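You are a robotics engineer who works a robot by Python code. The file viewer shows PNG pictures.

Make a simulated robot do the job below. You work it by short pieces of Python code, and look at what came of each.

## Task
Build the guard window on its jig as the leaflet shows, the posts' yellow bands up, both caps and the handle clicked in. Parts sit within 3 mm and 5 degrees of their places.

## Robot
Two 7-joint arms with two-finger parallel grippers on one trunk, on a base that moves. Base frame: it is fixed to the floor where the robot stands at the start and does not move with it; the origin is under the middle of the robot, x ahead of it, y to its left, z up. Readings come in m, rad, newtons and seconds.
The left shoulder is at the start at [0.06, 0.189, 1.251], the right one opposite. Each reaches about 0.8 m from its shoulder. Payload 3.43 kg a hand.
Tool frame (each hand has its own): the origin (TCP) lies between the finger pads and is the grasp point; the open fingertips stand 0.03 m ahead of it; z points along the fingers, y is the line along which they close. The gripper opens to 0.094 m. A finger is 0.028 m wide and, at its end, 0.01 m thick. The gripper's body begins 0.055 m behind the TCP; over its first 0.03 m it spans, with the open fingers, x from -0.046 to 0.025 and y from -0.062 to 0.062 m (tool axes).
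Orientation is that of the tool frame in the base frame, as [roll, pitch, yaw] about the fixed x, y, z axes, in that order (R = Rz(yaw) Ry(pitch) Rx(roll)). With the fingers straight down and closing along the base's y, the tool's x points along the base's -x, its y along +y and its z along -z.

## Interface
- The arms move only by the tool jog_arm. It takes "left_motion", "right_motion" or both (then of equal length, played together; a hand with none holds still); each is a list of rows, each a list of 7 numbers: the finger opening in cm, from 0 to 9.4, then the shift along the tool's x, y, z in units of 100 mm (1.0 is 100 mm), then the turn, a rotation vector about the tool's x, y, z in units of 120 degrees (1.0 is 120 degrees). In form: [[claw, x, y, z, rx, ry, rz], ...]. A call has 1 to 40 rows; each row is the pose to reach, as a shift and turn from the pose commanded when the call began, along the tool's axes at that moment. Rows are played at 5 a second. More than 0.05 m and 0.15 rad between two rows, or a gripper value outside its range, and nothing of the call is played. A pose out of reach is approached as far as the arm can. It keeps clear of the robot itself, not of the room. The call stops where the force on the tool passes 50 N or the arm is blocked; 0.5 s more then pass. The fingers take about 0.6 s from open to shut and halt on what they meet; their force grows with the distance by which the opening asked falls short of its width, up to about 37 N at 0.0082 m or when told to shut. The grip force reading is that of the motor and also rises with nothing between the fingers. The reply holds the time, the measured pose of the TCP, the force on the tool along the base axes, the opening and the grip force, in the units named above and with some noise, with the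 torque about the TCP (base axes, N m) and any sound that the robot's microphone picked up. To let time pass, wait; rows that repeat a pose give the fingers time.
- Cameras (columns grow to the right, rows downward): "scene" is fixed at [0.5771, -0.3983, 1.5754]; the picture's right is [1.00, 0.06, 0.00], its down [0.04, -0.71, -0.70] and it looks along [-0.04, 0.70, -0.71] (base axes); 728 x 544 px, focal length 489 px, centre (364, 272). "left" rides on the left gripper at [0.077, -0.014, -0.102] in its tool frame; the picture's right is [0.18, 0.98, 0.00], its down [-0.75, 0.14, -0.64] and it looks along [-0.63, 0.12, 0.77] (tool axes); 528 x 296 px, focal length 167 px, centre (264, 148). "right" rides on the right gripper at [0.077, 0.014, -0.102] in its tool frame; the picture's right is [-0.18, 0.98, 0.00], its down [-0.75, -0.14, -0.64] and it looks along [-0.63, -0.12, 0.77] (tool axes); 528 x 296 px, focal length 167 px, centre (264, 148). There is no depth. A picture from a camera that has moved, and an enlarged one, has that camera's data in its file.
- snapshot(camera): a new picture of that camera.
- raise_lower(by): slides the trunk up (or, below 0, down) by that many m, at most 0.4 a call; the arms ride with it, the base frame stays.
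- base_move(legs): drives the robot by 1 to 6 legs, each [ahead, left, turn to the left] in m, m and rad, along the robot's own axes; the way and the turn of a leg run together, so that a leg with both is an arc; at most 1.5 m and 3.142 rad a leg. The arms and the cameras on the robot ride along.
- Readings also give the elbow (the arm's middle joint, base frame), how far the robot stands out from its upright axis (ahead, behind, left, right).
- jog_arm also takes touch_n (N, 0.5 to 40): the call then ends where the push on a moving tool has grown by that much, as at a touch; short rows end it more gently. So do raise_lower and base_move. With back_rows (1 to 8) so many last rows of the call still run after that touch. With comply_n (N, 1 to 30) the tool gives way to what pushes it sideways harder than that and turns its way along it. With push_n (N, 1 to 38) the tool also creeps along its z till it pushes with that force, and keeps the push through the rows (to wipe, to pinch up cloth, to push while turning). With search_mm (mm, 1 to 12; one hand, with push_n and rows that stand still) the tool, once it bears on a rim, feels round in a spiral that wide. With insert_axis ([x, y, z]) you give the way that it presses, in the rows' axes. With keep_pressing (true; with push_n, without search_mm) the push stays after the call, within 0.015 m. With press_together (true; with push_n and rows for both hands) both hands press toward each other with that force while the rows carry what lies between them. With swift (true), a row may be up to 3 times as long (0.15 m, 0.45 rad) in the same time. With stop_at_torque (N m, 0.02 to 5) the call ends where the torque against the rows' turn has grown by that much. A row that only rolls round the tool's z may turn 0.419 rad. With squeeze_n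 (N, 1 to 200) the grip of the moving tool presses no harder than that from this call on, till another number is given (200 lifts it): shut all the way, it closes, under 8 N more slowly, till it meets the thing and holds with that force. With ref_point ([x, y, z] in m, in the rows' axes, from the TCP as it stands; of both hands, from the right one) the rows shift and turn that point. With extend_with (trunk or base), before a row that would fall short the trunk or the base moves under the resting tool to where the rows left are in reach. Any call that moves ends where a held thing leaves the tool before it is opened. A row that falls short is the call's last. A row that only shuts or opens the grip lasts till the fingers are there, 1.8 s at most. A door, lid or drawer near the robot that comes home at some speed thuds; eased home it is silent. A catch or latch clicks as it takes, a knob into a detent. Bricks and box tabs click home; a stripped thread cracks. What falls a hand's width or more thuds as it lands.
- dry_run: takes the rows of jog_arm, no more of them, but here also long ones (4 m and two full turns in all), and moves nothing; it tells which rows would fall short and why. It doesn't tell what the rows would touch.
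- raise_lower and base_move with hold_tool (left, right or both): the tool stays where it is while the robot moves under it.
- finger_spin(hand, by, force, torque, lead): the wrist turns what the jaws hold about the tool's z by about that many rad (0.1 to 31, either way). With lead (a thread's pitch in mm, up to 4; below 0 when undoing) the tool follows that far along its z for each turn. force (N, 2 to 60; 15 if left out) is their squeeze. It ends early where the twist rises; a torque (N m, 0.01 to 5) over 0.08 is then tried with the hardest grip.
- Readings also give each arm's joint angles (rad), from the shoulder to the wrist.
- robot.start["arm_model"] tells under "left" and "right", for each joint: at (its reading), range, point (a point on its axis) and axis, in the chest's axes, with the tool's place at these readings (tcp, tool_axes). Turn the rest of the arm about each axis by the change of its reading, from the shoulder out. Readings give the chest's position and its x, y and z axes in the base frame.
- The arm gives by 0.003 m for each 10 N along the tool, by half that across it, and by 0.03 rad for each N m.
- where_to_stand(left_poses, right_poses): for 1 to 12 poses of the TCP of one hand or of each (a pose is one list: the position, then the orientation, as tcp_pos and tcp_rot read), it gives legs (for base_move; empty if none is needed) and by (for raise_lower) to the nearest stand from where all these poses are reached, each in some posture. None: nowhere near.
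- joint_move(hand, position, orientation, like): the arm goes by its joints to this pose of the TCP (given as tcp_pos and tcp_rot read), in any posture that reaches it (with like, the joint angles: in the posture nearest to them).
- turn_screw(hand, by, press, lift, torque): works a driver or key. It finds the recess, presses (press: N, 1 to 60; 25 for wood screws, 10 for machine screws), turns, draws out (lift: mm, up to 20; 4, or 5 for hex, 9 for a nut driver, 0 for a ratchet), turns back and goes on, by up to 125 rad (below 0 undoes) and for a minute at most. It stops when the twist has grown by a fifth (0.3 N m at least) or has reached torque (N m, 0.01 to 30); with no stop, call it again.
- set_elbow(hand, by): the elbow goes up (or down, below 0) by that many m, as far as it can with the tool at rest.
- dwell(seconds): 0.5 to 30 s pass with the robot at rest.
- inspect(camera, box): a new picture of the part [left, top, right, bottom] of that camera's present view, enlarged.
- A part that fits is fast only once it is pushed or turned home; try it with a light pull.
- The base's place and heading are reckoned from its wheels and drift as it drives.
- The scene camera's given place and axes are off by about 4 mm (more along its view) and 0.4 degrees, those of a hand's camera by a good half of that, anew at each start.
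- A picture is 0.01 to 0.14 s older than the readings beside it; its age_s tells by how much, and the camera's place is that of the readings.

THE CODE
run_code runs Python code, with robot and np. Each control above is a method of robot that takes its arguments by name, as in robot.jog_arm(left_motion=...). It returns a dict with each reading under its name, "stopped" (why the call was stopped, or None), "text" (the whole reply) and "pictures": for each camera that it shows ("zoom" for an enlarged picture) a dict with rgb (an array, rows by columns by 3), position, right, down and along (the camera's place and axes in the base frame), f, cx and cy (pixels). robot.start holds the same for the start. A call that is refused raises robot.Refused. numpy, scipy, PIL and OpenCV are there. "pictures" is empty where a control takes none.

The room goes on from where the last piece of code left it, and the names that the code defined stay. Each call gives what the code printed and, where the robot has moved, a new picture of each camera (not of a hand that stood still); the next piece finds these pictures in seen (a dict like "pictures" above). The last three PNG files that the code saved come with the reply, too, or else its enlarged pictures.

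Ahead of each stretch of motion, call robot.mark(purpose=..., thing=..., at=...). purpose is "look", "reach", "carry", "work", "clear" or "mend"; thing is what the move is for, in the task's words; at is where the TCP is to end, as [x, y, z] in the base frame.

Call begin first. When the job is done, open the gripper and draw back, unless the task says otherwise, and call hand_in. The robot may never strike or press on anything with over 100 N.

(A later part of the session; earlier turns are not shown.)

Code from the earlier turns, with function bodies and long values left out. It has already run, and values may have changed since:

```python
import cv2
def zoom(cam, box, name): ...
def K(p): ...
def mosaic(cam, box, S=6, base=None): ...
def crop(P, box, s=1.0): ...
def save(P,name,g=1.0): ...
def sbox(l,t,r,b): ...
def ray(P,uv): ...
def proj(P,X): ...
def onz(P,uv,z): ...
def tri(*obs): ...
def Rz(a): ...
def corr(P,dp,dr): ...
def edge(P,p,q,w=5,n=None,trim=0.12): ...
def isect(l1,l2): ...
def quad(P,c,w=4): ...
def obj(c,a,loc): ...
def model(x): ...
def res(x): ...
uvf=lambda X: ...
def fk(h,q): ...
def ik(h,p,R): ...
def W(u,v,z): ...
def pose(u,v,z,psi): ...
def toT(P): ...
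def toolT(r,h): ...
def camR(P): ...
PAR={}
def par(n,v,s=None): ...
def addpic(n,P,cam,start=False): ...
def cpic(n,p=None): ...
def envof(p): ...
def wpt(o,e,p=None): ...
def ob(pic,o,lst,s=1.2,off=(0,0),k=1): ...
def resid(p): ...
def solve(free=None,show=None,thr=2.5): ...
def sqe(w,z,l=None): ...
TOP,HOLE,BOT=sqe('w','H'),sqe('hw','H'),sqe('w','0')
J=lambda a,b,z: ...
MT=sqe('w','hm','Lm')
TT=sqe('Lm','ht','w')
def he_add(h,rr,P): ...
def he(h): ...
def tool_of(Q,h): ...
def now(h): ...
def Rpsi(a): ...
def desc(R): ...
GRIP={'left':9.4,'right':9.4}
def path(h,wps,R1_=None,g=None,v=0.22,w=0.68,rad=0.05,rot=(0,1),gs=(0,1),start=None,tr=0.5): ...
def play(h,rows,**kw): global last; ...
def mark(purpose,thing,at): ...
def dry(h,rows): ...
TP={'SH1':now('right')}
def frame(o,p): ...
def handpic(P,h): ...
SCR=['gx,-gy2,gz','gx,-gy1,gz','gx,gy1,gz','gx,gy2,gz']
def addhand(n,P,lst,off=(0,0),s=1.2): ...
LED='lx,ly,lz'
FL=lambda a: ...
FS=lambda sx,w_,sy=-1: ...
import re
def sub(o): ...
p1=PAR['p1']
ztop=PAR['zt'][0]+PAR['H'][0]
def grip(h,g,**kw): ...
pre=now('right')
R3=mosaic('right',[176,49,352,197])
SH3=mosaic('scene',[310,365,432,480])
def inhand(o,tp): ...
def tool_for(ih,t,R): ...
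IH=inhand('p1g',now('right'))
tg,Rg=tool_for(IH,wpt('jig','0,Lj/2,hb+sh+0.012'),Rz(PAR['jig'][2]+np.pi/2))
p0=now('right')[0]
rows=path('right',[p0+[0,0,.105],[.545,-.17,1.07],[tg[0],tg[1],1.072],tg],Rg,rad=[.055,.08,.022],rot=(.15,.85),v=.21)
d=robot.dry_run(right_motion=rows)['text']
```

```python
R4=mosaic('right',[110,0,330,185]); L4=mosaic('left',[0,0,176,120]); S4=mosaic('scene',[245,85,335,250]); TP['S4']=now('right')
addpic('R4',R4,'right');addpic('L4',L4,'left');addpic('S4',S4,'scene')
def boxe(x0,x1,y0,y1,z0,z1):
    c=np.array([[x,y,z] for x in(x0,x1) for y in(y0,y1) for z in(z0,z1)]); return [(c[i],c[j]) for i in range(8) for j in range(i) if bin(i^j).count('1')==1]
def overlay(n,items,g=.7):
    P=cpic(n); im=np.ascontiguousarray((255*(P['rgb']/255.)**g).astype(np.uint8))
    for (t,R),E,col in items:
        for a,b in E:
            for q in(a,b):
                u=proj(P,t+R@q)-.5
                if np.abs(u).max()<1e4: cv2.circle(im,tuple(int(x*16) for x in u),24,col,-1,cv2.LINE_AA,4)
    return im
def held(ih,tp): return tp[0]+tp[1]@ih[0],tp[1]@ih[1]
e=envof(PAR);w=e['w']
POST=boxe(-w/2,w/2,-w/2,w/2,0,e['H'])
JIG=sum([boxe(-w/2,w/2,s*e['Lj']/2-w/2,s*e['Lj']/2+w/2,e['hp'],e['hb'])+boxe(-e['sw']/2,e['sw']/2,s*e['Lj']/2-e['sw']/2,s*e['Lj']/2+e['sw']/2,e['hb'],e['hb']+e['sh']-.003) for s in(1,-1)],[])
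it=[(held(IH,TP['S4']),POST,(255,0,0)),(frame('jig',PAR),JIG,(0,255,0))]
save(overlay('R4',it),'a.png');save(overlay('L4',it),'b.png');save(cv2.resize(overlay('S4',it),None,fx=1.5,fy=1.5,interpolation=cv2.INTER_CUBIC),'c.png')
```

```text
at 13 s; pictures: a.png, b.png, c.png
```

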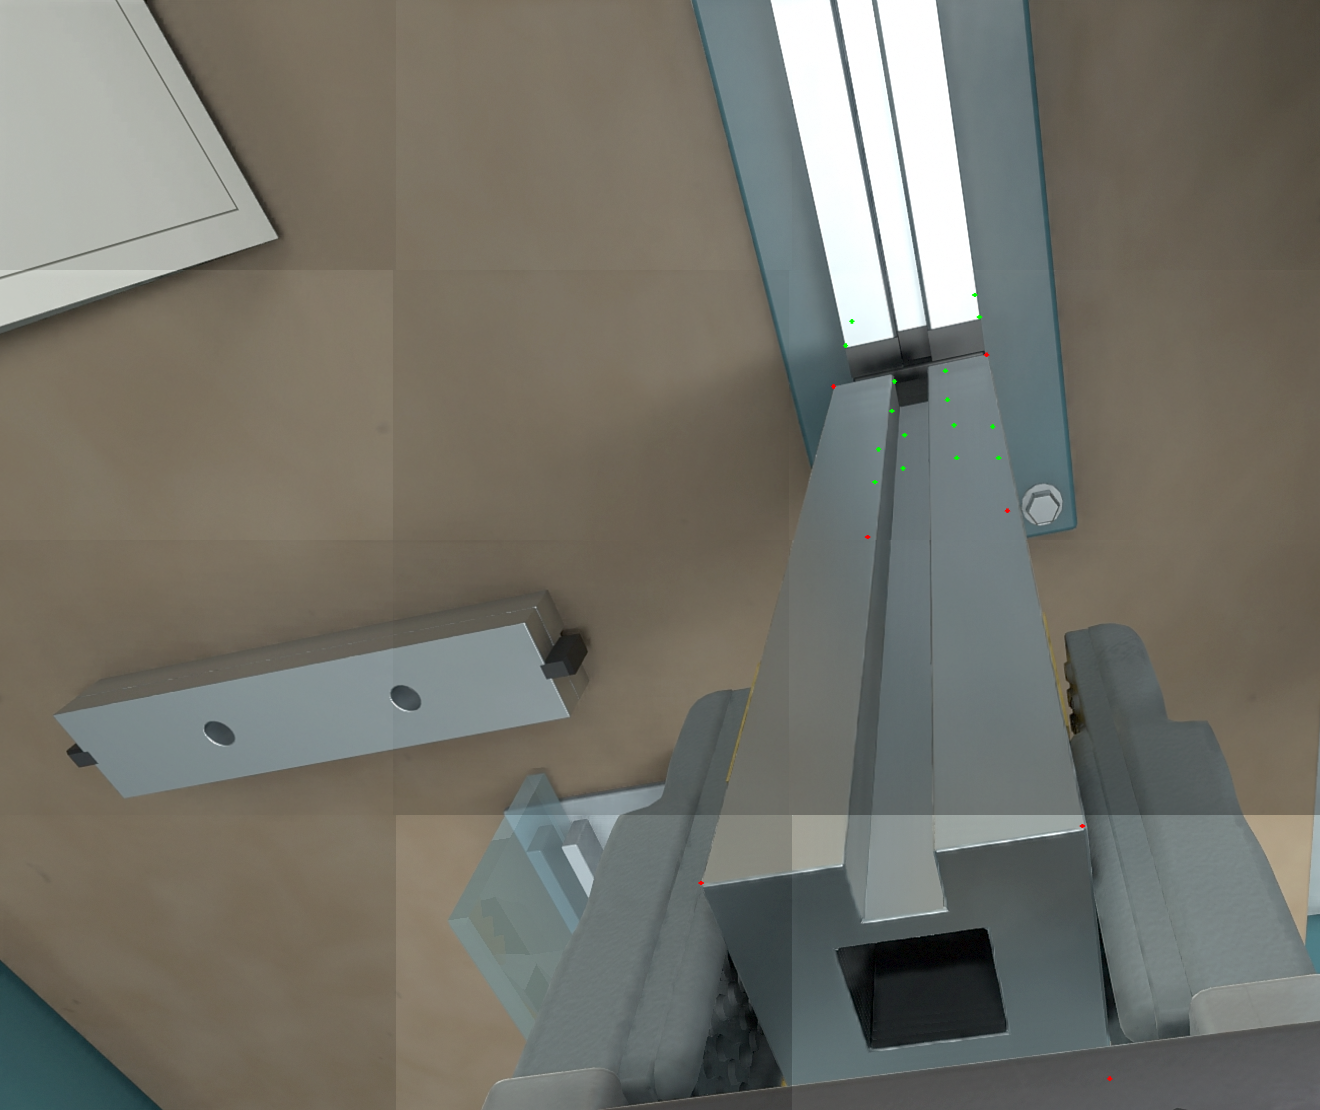

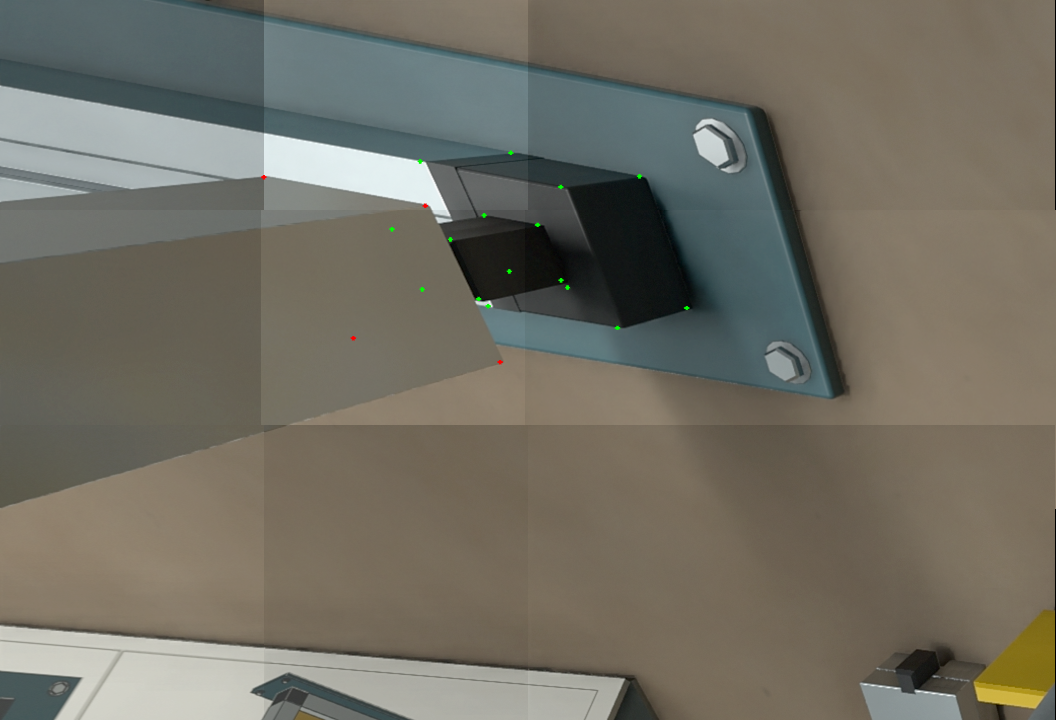

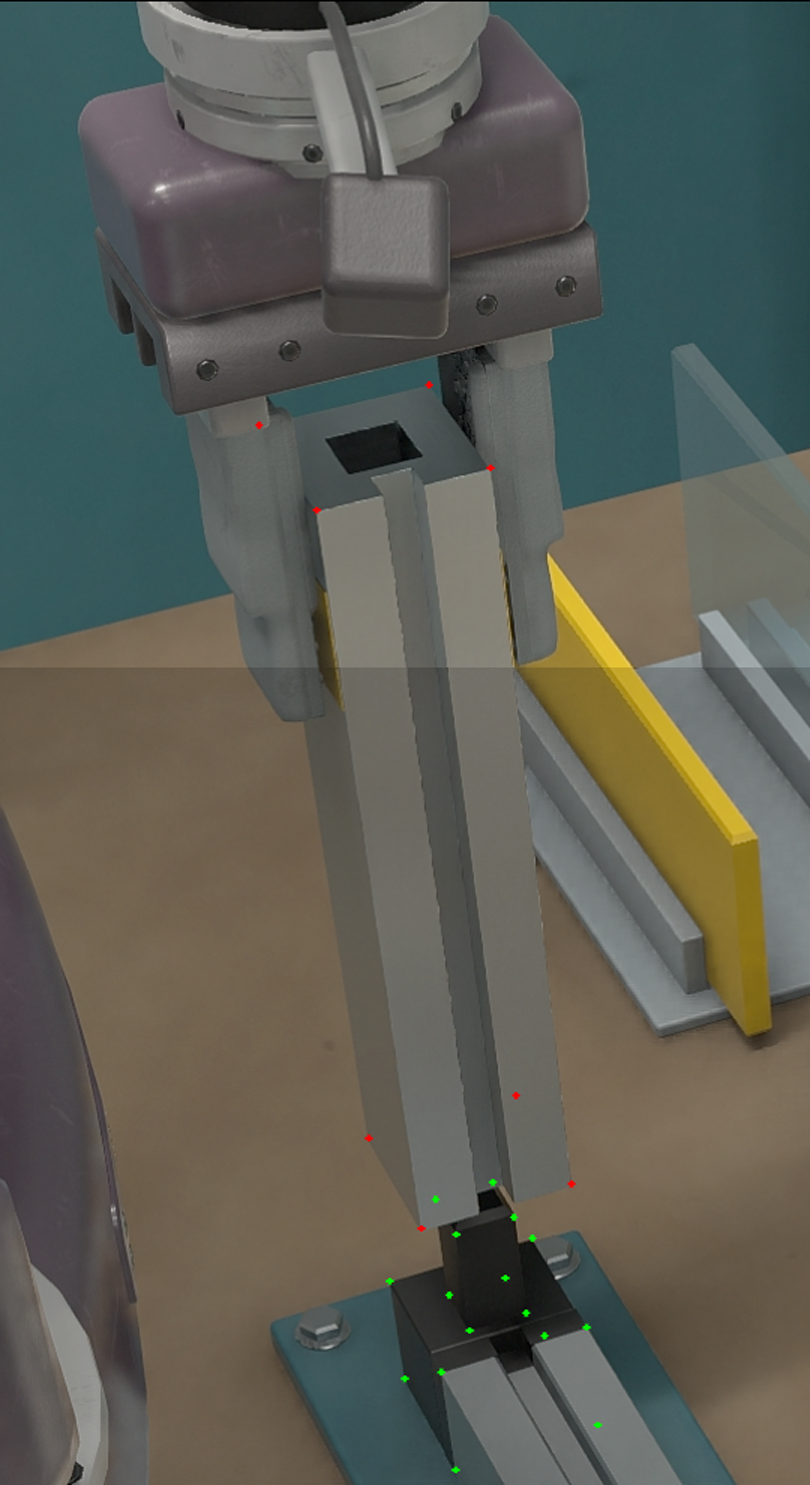

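```python
JJ=lambda a,b,z:re.sub(r'\bw\b','wj',J(a,b,z)); WR=lambda e:re.sub(r'\bw\b','wr',e)
ob('R4','jig',[(JJ(1,1,'hb'),(846,348)),(JJ(-1,1,'hb'),(980,319)),('-bx,by,bz',(1043,509))])
ob('R4','top',[('-hd/2,0,ht',(405.5,698)),('hd/2,0,ht',(219.5,733.5)),(WR(TT[0]),(525,623)),(WR(TT[3]),(570,716)),(WR(TT[1]),(54,715)),(WR(TT[2]),(125,798))])
par('n_tS4',np.zeros(6),[.0003]*3+[.0007]*3); ob('S4','n_tS4',zip(SCR,[(567,286),(487,304.5),(290,350.5),(207.5,370)]),1.2,k=1.5)
solve(show=['jig','zt','H','w','Lj','right','p2','n_R4','n_tS4'])
tg,Rg=tool_for(IH,wpt('jig','0,Lj/2,hb'),Rz(PAR['jig'][2]+np.pi/2)); print(tg)
play('right',path('right',[tg+[0,0,.040],tg-[0,0,.005]],Rg,v=.03,rad=.003,tr=.2),touch_n=8)
```

```text
rms 0.68 n 248
 out A p2 -w/2,w/2,0 [ 1.  -4.9]
 out R0 p1 -w/2,-w/2,H [-4.1 -6.3]
 out R2 p1 -w/2,w/2,H [-2.3  0.1]
 out R2 jig -1*wj/2,-Lj/2-wj/2,hb [ 4.6 -0.4]
jig [ 0.5465  0.105  -0.0011] +- [0.0002 0.0002 0.0007]
zt [0.7806] +- [0.0008]
H [0.1989] +- [0.0004]
w [0.0395] +- [0.0001]
Lj [0.2396] +- [0.0002]
right [ 0.     -0.002  -0.0031  0.0018 -0.0008  0.0009] +- [0.0001 0.0006 0.0007 0.0006 0.0006 0.0005]
p2 [ 0.6143 -0.3428 -0.1147] +- [0.0003 0.0002 0.002 ]
n_R4 [-0.0001 -0.0001 -0.0001  0.0002 -0.0005  0.0001] +- [0.0002 0.0002 0.0002 0.0005 0.0004 0.0005]
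n_tS4 [-0.0002 -0.0001 -0.0003  0.0001 -0.0001 -0.    ] +- [0.0002 0.0003 0.0002 0.0007 0.0007 0.0007]
[0.5465 0.2242 1.0004]
right t 15.7 pos [0.5465 0.224  0.9988] tilt/psi [0.0006 0.0006 1.5706] read [0.5469 0.2251 1.0013] F [-0.6 -0.2 -2.7] M [ 0.01 -0.02 -0.04] w 0.0445 gf 37.3
  stopped: stopped in row 10 (right hand): the force on the tool changed by as much as was asked; the commanded pose now lies on the row's line, as far along as the tool got ["right joints allow a turn about the tool's z of: [3.491, -2.443]", "stopped in row 10 (right hand): the force on the tool changed by as much as was asked; the commanded pose now lies on the row's line, as far along as the tool got"]
at 16 s; pictures: scene, right
```

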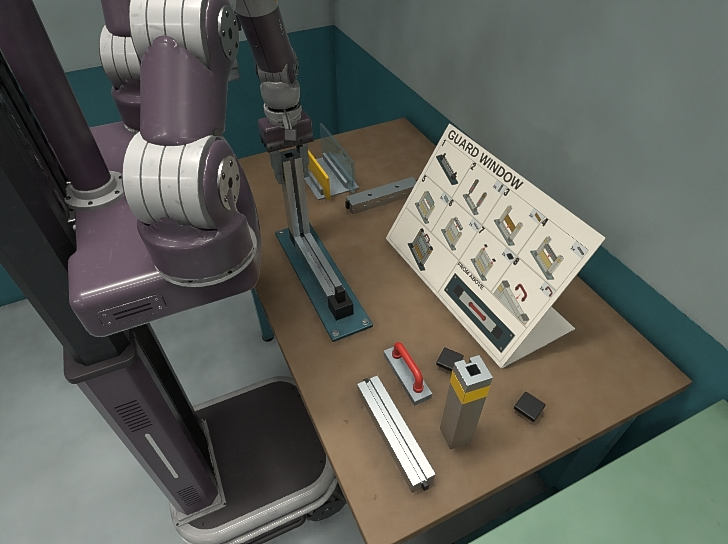

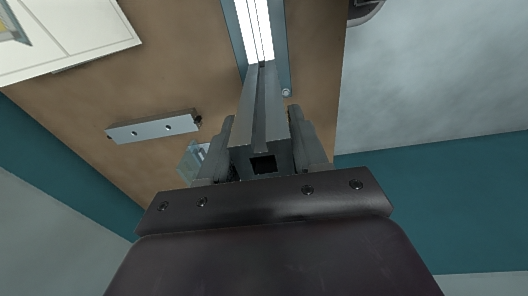

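```python
print(now('right')[0])
a=mosaic('scene',[240,190,362,281]); b=mosaic('left',[40,0,150,70]); save(crop(a,[150,100,600,420],2.5),'a.png',.6); save(crop(b,[0,0,660,420],2),'b.png',.6)
```

```text
[0.5465 0.224  0.9988]
at 16 s; pictures: a.png, b.png
```

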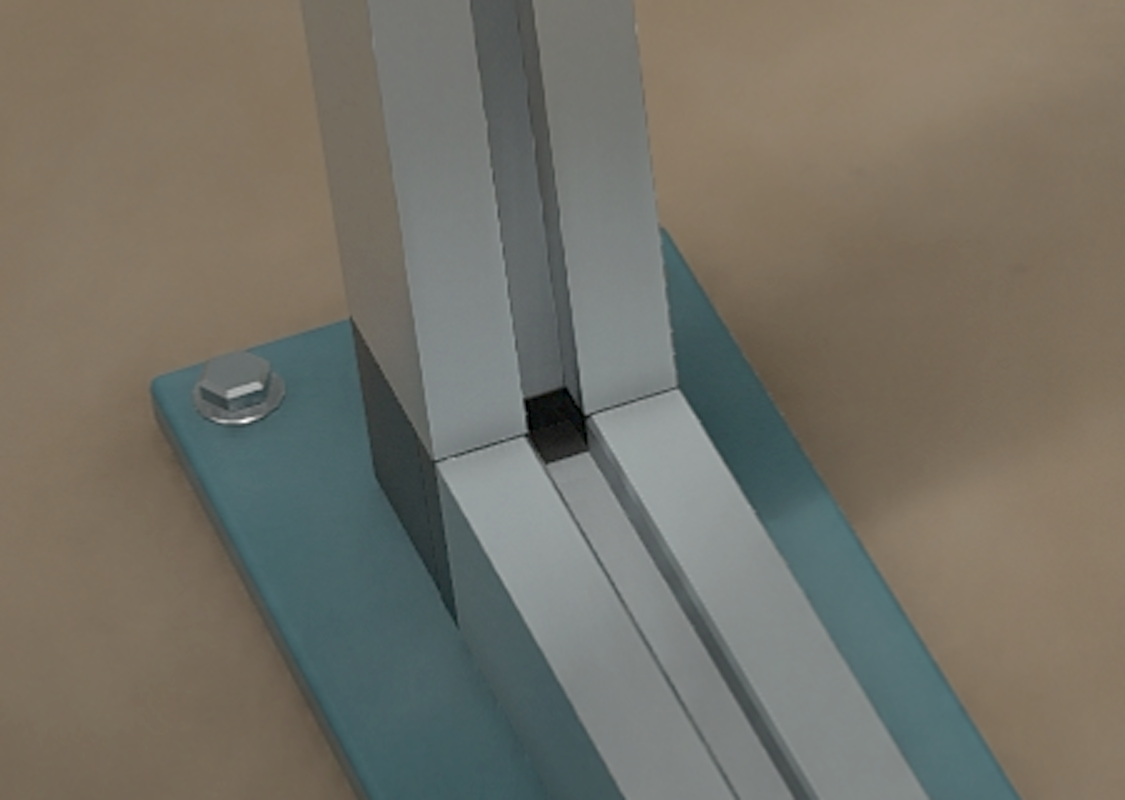

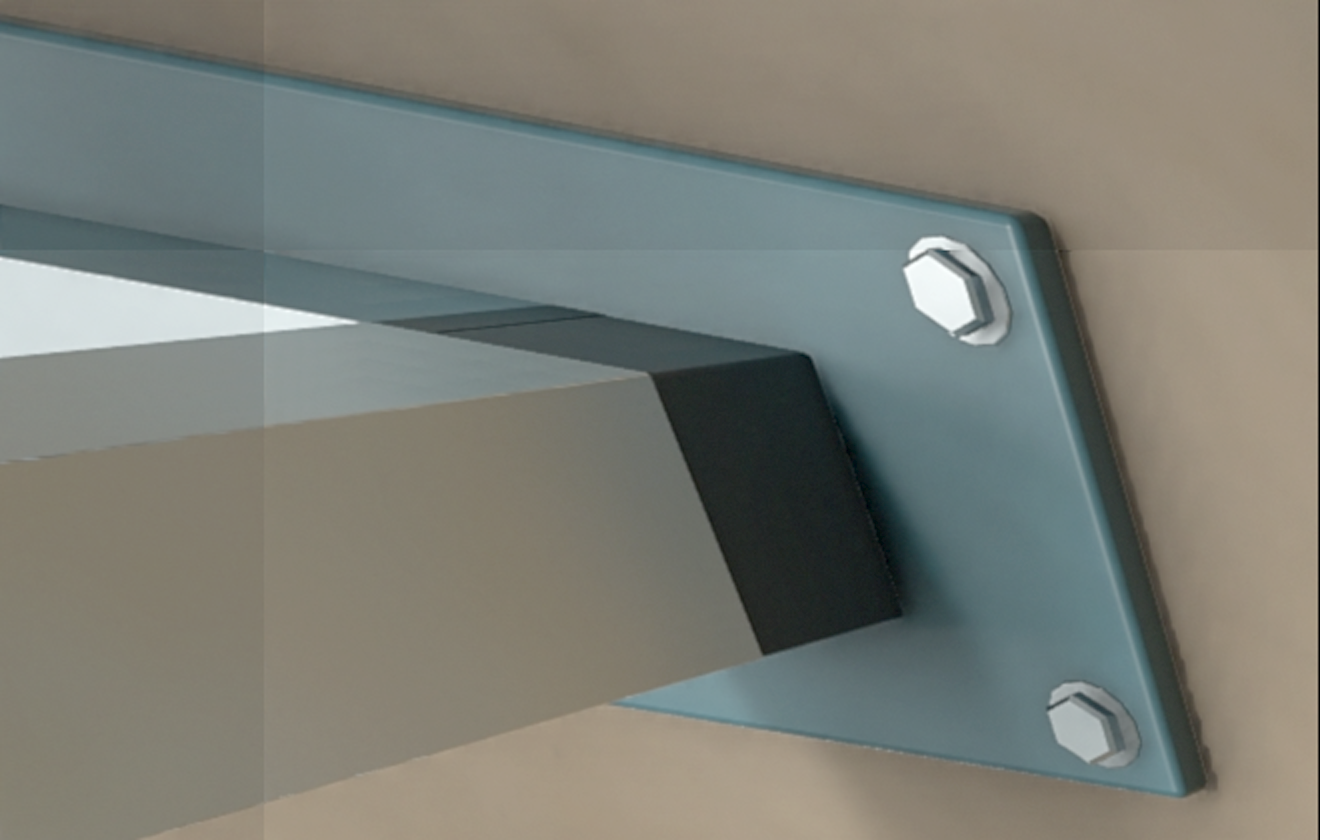

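```python
p0=now('right')[0]; up=p0+[0,0,.075]
mark('clear','first post',up)
GRIP['right']=7.0
play('right',[[7.0,0,0,0,0,0,0]]+path('right',[up],v=.2))
R5=mosaic('right',[176,30,352,160]); addpic('R5',R5,'right')
p2=PAR['p2']; ztop=PAR['zt'][0]+PAR['H'][0]; tg=np.array([p2[0],p2[1],ztop-.022])
rows=path('right',[[p2[0],p2[1],1.075],tg],Rpsi(p2[2]+np.pi/2),rad=.06,rot=(0,.8))
d=robot.dry_run(right_motion=rows)['text']; print(d)
if d.startswith('every row'):
    mark('reach','second post',tg); play('right',rows); print(tg)
save(R5,'a.png',.7)
```

```text
right t 17.6 pos [0.5469 0.2258 1.0735] tilt/psi [0.002  0.0016 1.5694] read [0.5454 0.2252 1.073 ] F [0.3 0.9 0.2] M [-0.03  0.02  0.  ] w 0.0701 gf 0.1
  stopped: None ["right joints allow a turn about the tool's z of: [3.491, -2.443]"]
every row is in reach
right t 21.5 pos [ 0.6144 -0.3445  0.9572] tilt/psi [ 0.0032 -0.0043  1.4611] read [ 0.6132 -0.3456  0.9564] F [-0.8  0.2 -0.3] M [-0.   -0.01 -0.03] w 0.0701 gf 0.1
  stopped: None ["right joints allow a turn about the tool's z of: [5.061, -0.873]"]
[ 0.6143 -0.3428  0.9575]
at 21 s; pictures: scene, right, a.png
```

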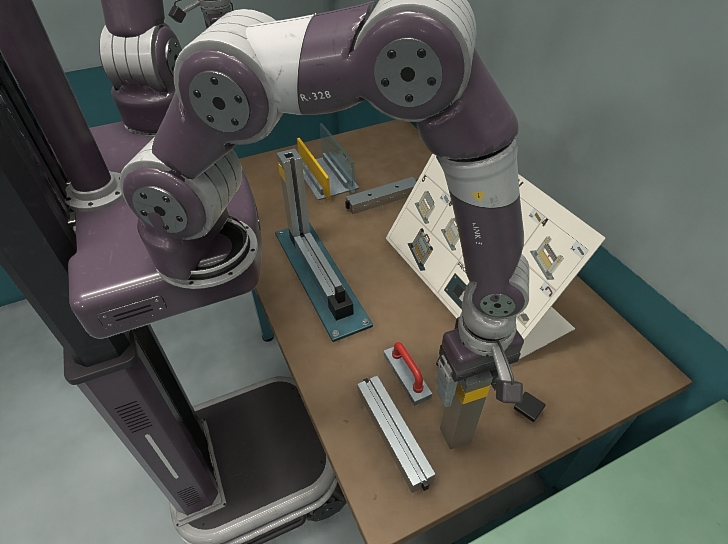

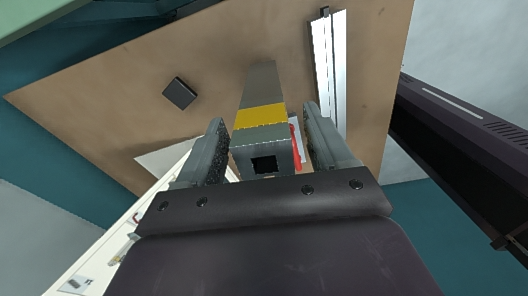

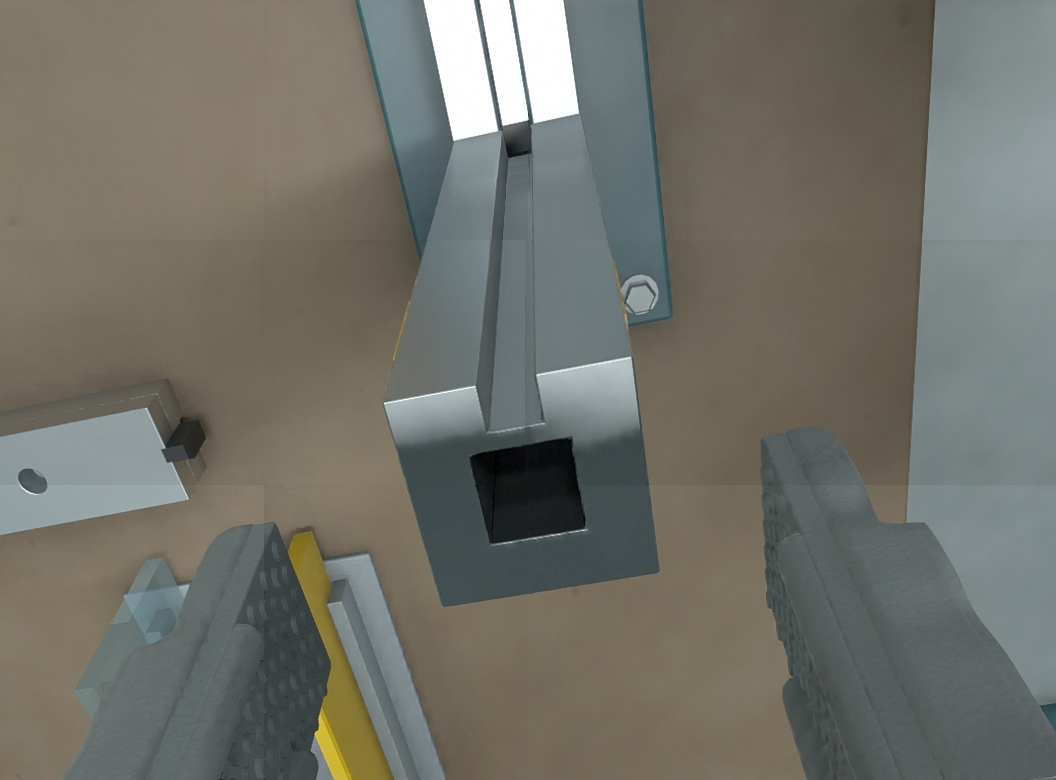

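```python
grip('right',0)
R6=mosaic('right',[150,0,370,190]); addpic('R6',R6,'right'); S6=mosaic('scene',[420,330,542,460]); addpic('S6',S6,'scene'); TP['S6']=now('right')
e=envof(PAR)
MID=boxe(-e['wr']/2,e['wr']/2,-e['Lm']/2,e['Lm']/2,0,e['hm']); CAP=boxe(-e['cw']/2,e['cw']/2,-e['cw']/2,e['cw']/2,e['ch']-.01,e['ch'])
it=[(frame('p2',PAR),POST,(255,0,0)),(frame('mid',PAR),MID,(0,255,0)),(frame('cap2',PAR),CAP,(0,255,0))]
save(overlay('R6',it),'a.png');save(cv2.resize(overlay('S6',it),None,fx=1.5,fy=1.5,interpolation=cv2.INTER_CUBIC),'b.png')
```

```text
right t 22.4 pos [ 0.6143 -0.3447  0.9575] tilt/psi [ 0.0027 -0.0031  1.4616] read [ 0.6131 -0.3458  0.9567] F [-0.4 -0.5  1.6] M [-0.04  0.    0.01] w 0.0443 gf 36.5
  stopped: None ['left_mean force: [-0.24, 0.05, 0.05]', 'right_mean force: [-0.18, -0.23, 0.76]', "right joints allow a turn about the tool's z of: [5.061, -0.873]"]
at 22 s; pictures: scene, right, a.png, b.png
```

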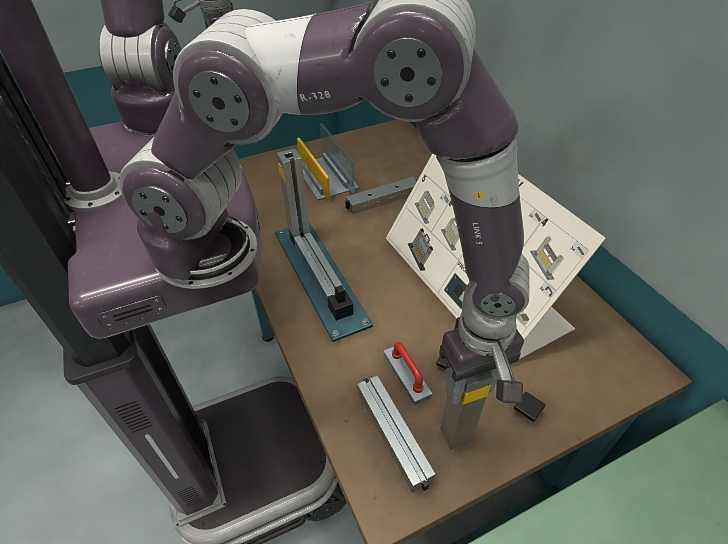

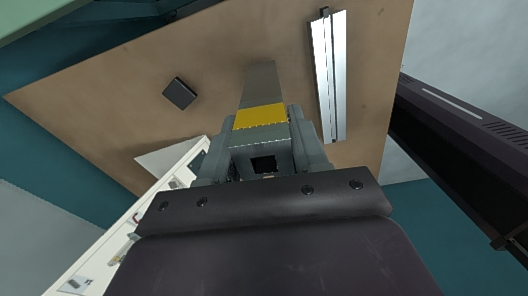

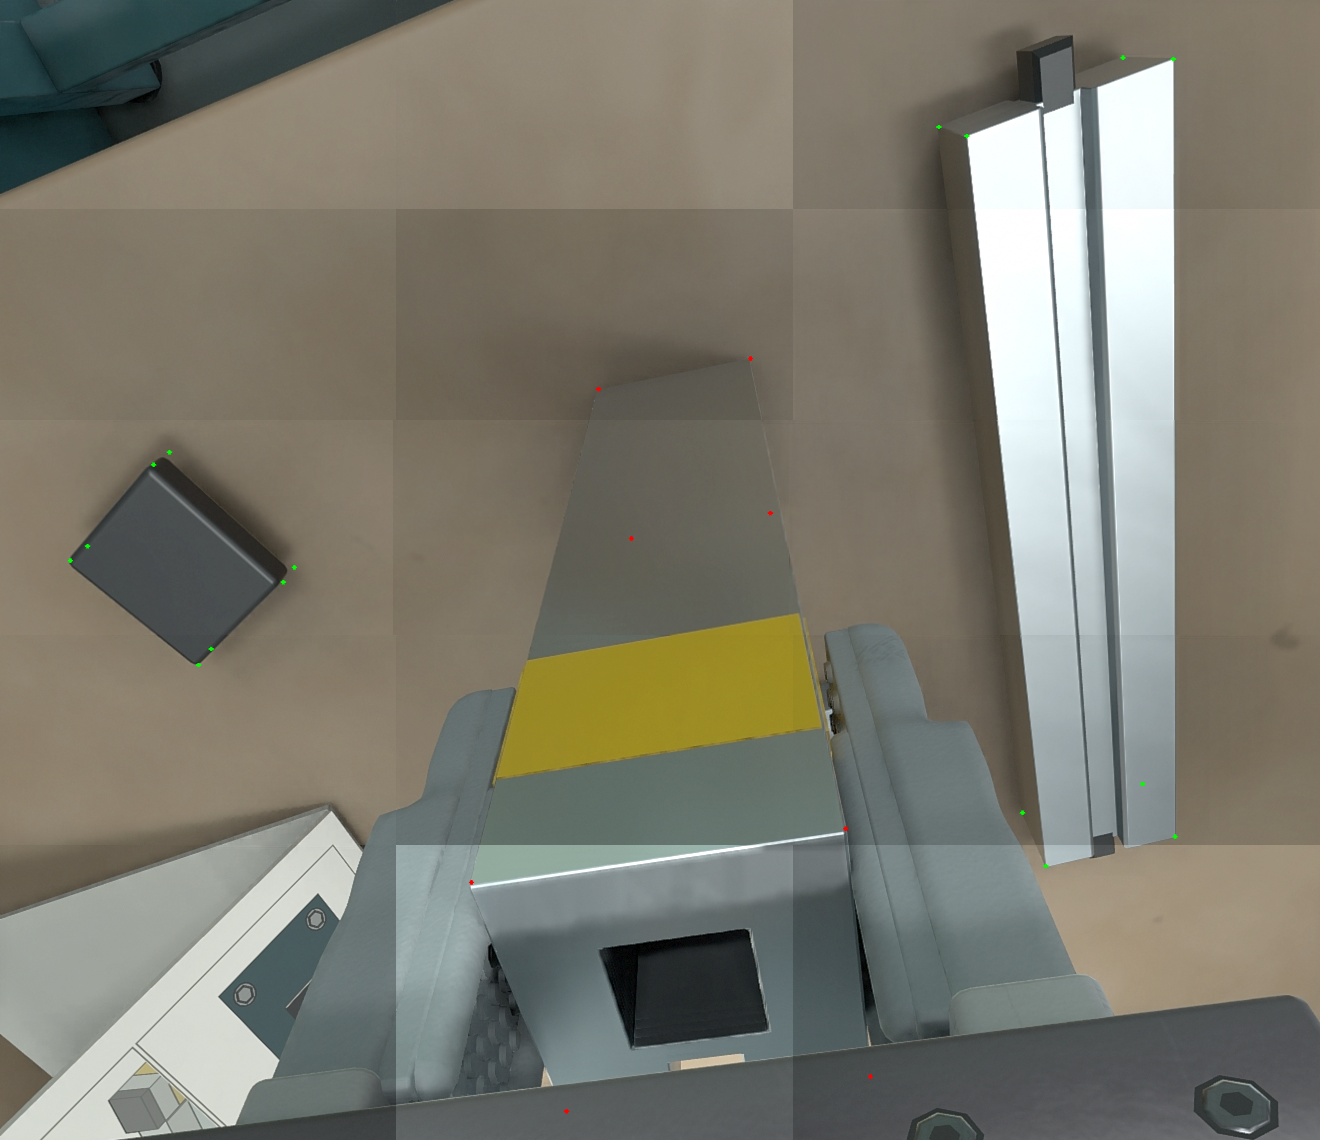

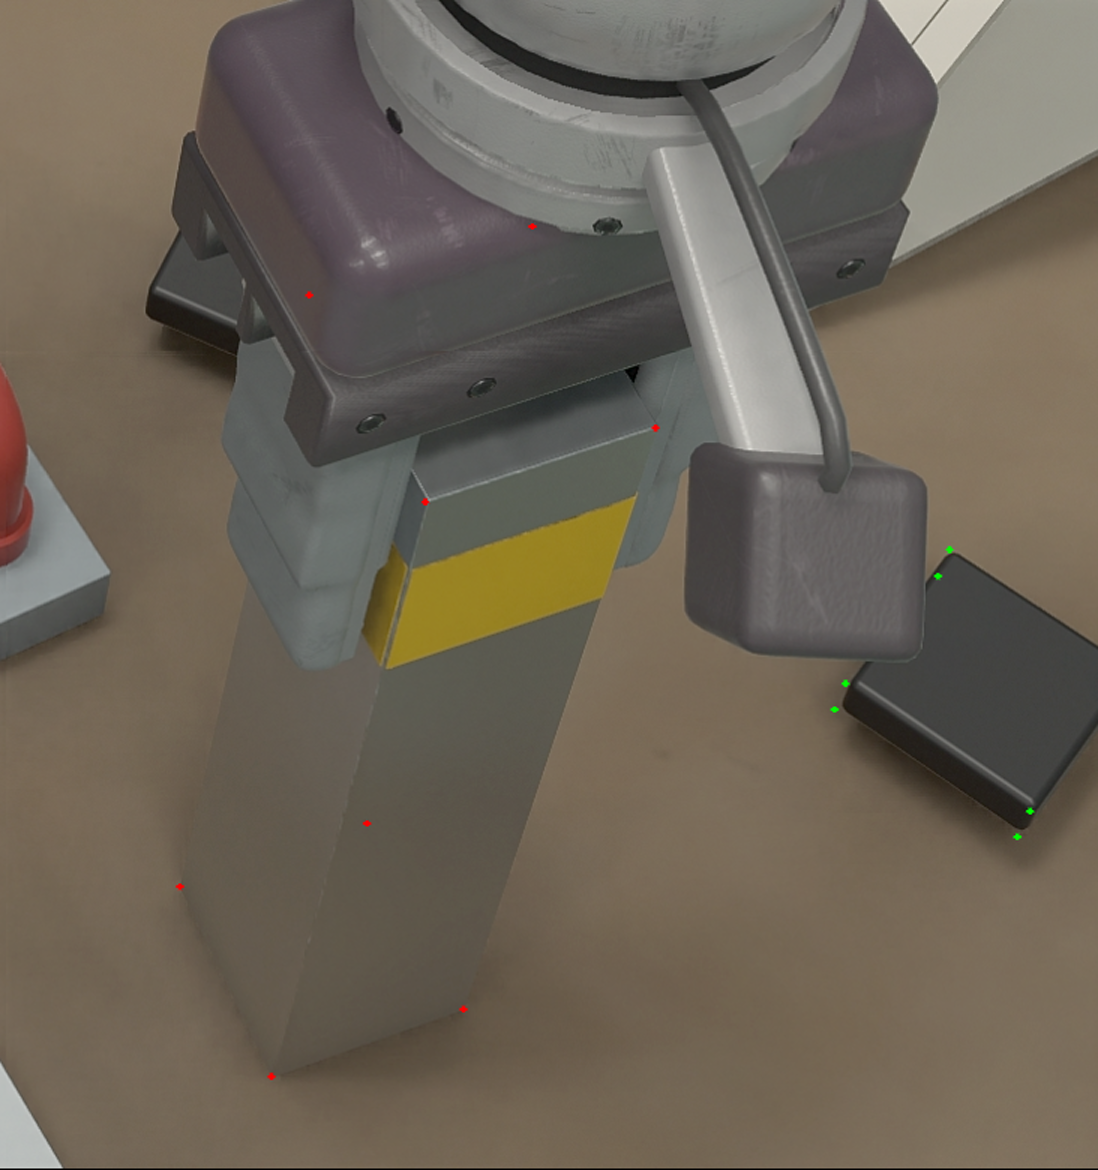

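```python
ob('R6','mid',[(WR(MT[0]),(1174,59)),(WR(MT[1]),(967,137)),(WR(MT[2]),(1046,867)),(WR(MT[3]),(1175,837))])
ob('R6','p2',[(TOP[0],(845,832)),(TOP[1],(470,886)),(BOT[0],(750,360)),(BOT[1],(598,390))],2)
par('n_tS6',np.zeros(6),[.0003]*3+[.0007]*3); ob('S6','n_tS6',[(SCR[0],(851,269)),(SCR[2],(481.5,387)),(SCR[3],(371.5,424))],1.2,k=1.5)
solve(show=['jig','zt','right','p2','mid','n_R6','n_tS6'],thr=4)
IH=inhand('p2',frame('n_tS6',PAR)); print(IH)
tg,Rg=tool_for(IH,wpt('jig','0,-Lj/2,hb+sh+0.012'),Rz(PAR['jig'][2])); print(tg,desc(Rg))
p0=now('right')[0]
rows=path('right',[p0+[0,0,.11],[tg[0],tg[1],1.072],tg],Rg,rad=[.05,.022],rot=(.2,.85),v=.21)
d=robot.dry_run(right_motion=rows)['text']; print(d)
if d.startswith('every row'):
    mark('carry','second post',tg-[0,0,.047]); play('right',rows)
    R7=mosaic('right',[176,0,352,185]); S7=mosaic('scene',[270,140,392,345]); TP['S7']=now('right')
    addpic('R7',R7,'right');addpic('S7',S7,'scene')
    it=[(held(IH,TP['S7']),POST,(255,0,0)),(frame('jig',PAR),JIG,(0,255,0))]
    save(overlay('R7',it),'a.png');save(cv2.resize(overlay('S7',it),None,fx=1.25,fy=1.25,interpolation=cv2.INTER_CUBIC),'b.png')
    print(held(IH,TP['S7'])[0],wpt('jig','0,-Lj/2,hb+sh'))
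```

```text
rms 0.67 n 259
jig [ 0.5465  0.105  -0.0011] +- [0.0002 0.0002 0.0007]
zt [0.7806] +- [0.0008]
right [ 0.     -0.002  -0.0031  0.0018 -0.0008  0.0009] +- [0.0001 0.0006 0.0007 0.0006 0.0005 0.0005]
p2 [ 0.6143 -0.3427 -0.1143] +- [0.0002 0.0002 0.0019]
mid [ 0.5199 -0.295   0.0095] +- [0.0002 0.0002 0.001 ]
n_R6 [ 0.0001 -0.0001  0.      0.      0.     -0.    ] +- [0.0002 0.0001 0.0002 0.0005 0.0005 0.0005]
n_tS6 [ 0.0001 -0.0001  0.      0.      0.0001  0.    ] +- [0.0002 0.0002 0.0003 0.0007 0.0007 0.0007]
(array([-0.0015,  0.0009,  0.1769]), array([[ 0.0052, -1.    , -0.0031],
       [-1.    , -0.0052, -0.0027],
       [ 0.0027,  0.0031, -1.    ]]))
[ 0.5468 -0.0169  1.0486] [ 0.0031 -0.0027  1.5749]
every row is in reach
right t 25.7 pos [ 0.547  -0.0165  1.0507] tilt/psi [-0.0016  0.0003  1.569 ] read [ 0.5476 -0.0175  1.0518] F [-0.1  0.5 -3.9] M [-0.    0.04  0.  ] w 0.0443 gf 37.4
  stopped: None ["right joints allow a turn about the tool's z of: [4.014, -1.745]"]
[ 0.5461 -0.0153  0.8738] [ 0.5464 -0.0148  0.8597]
at 26 s; pictures: scene, right, a.png, b.png
```

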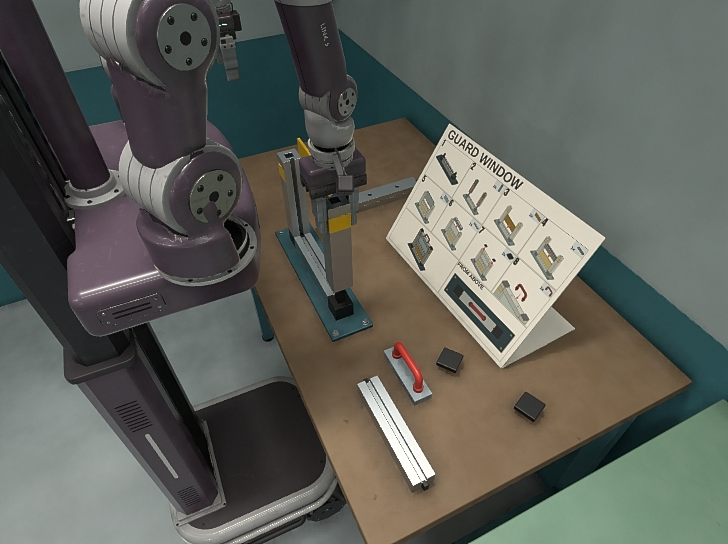

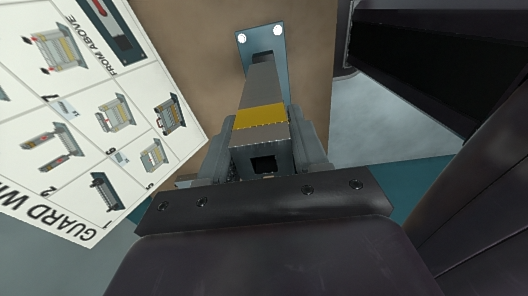

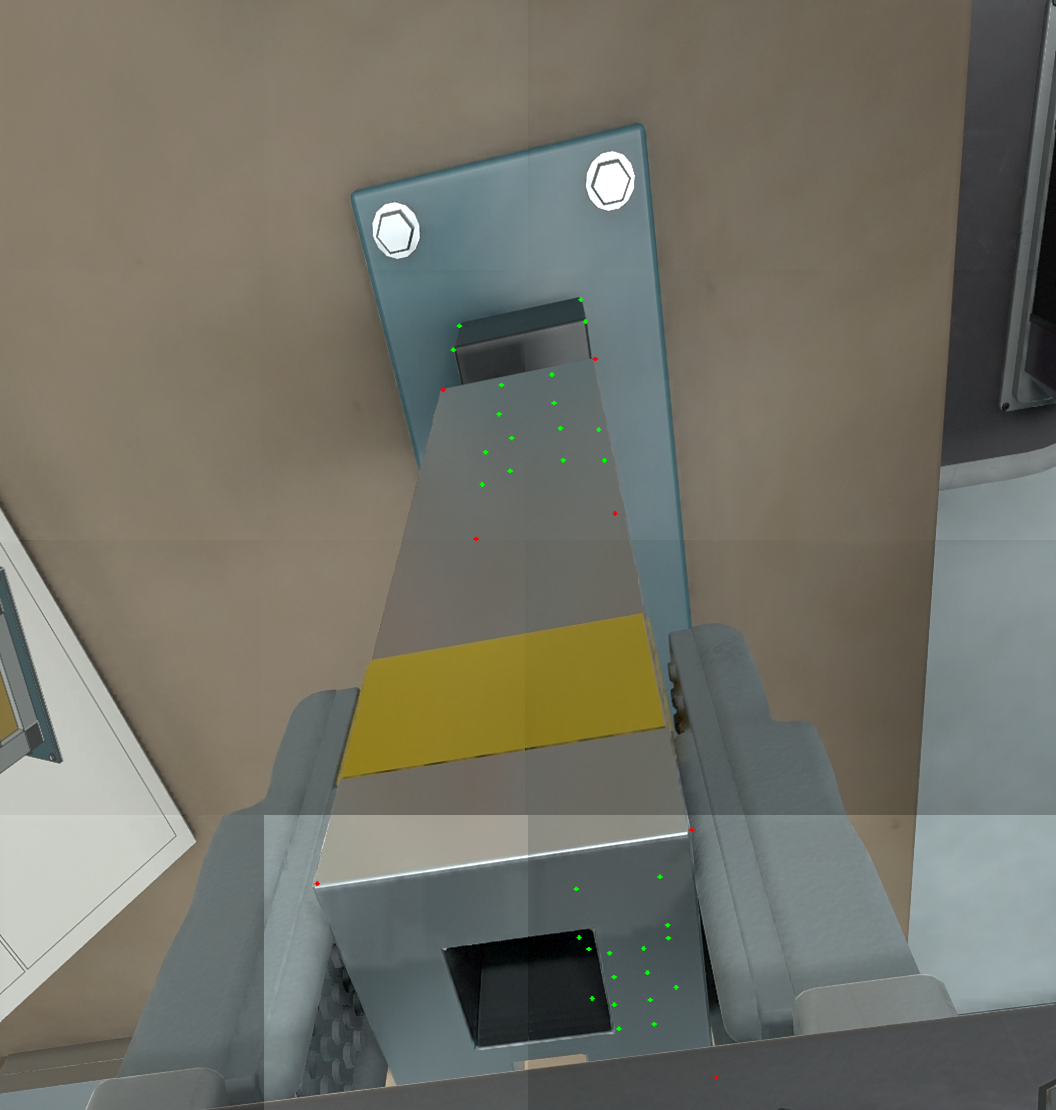

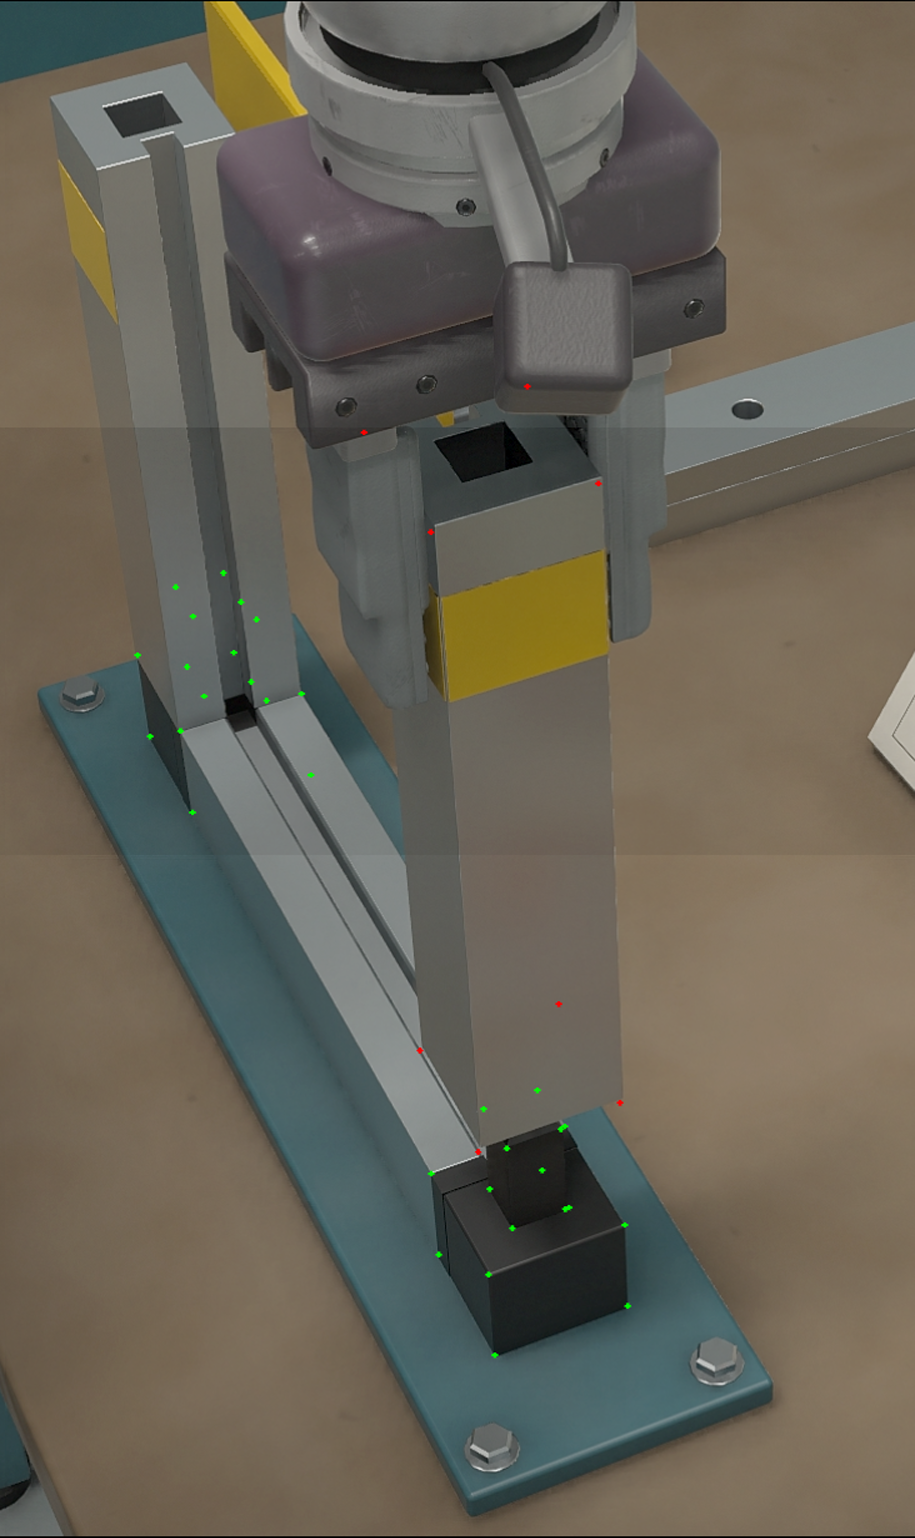

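```python
tg,Rg=tool_for(IH,wpt('jig','0,-Lj/2,hb'),Rz(PAR['jig'][2])); print(tg)
play('right',path('right',[tg+[0,0,.040],tg-[0,0,.007]],Rg,v=.03,rad=.003,tr=.2,rot=(0,.25)),touch_n=10)
a=mosaic('scene',[285,255,407,346]); save(crop(a,[100,130,550,500],2.5),'a.png',.6)
```

```text
[ 0.5468 -0.0169  1.0018]
right t 28.6 pos [ 0.5479 -0.0157  1.0026] tilt/psi [0.0024 0.0054 1.5779] read [ 0.5471 -0.0152  1.0026] F [-0.3 -3.5 -3.7] M [-0.52  0.08 -0.04] w 0.0444 gf 36.8
  stopped: stopped in row 11 (right hand): the force on the tool changed by as much as was asked; the commanded pose now lies on the row's line, as far along as the tool got ["right joints allow a turn about the tool's z of: [6.283, -1.745]", "stopped in row 11 (right hand): the force on the tool changed by as much as was asked; the commanded pose now lies on the row's line, as far along as the tool got"]
at 29 s; pictures: scene, right, a.png
```

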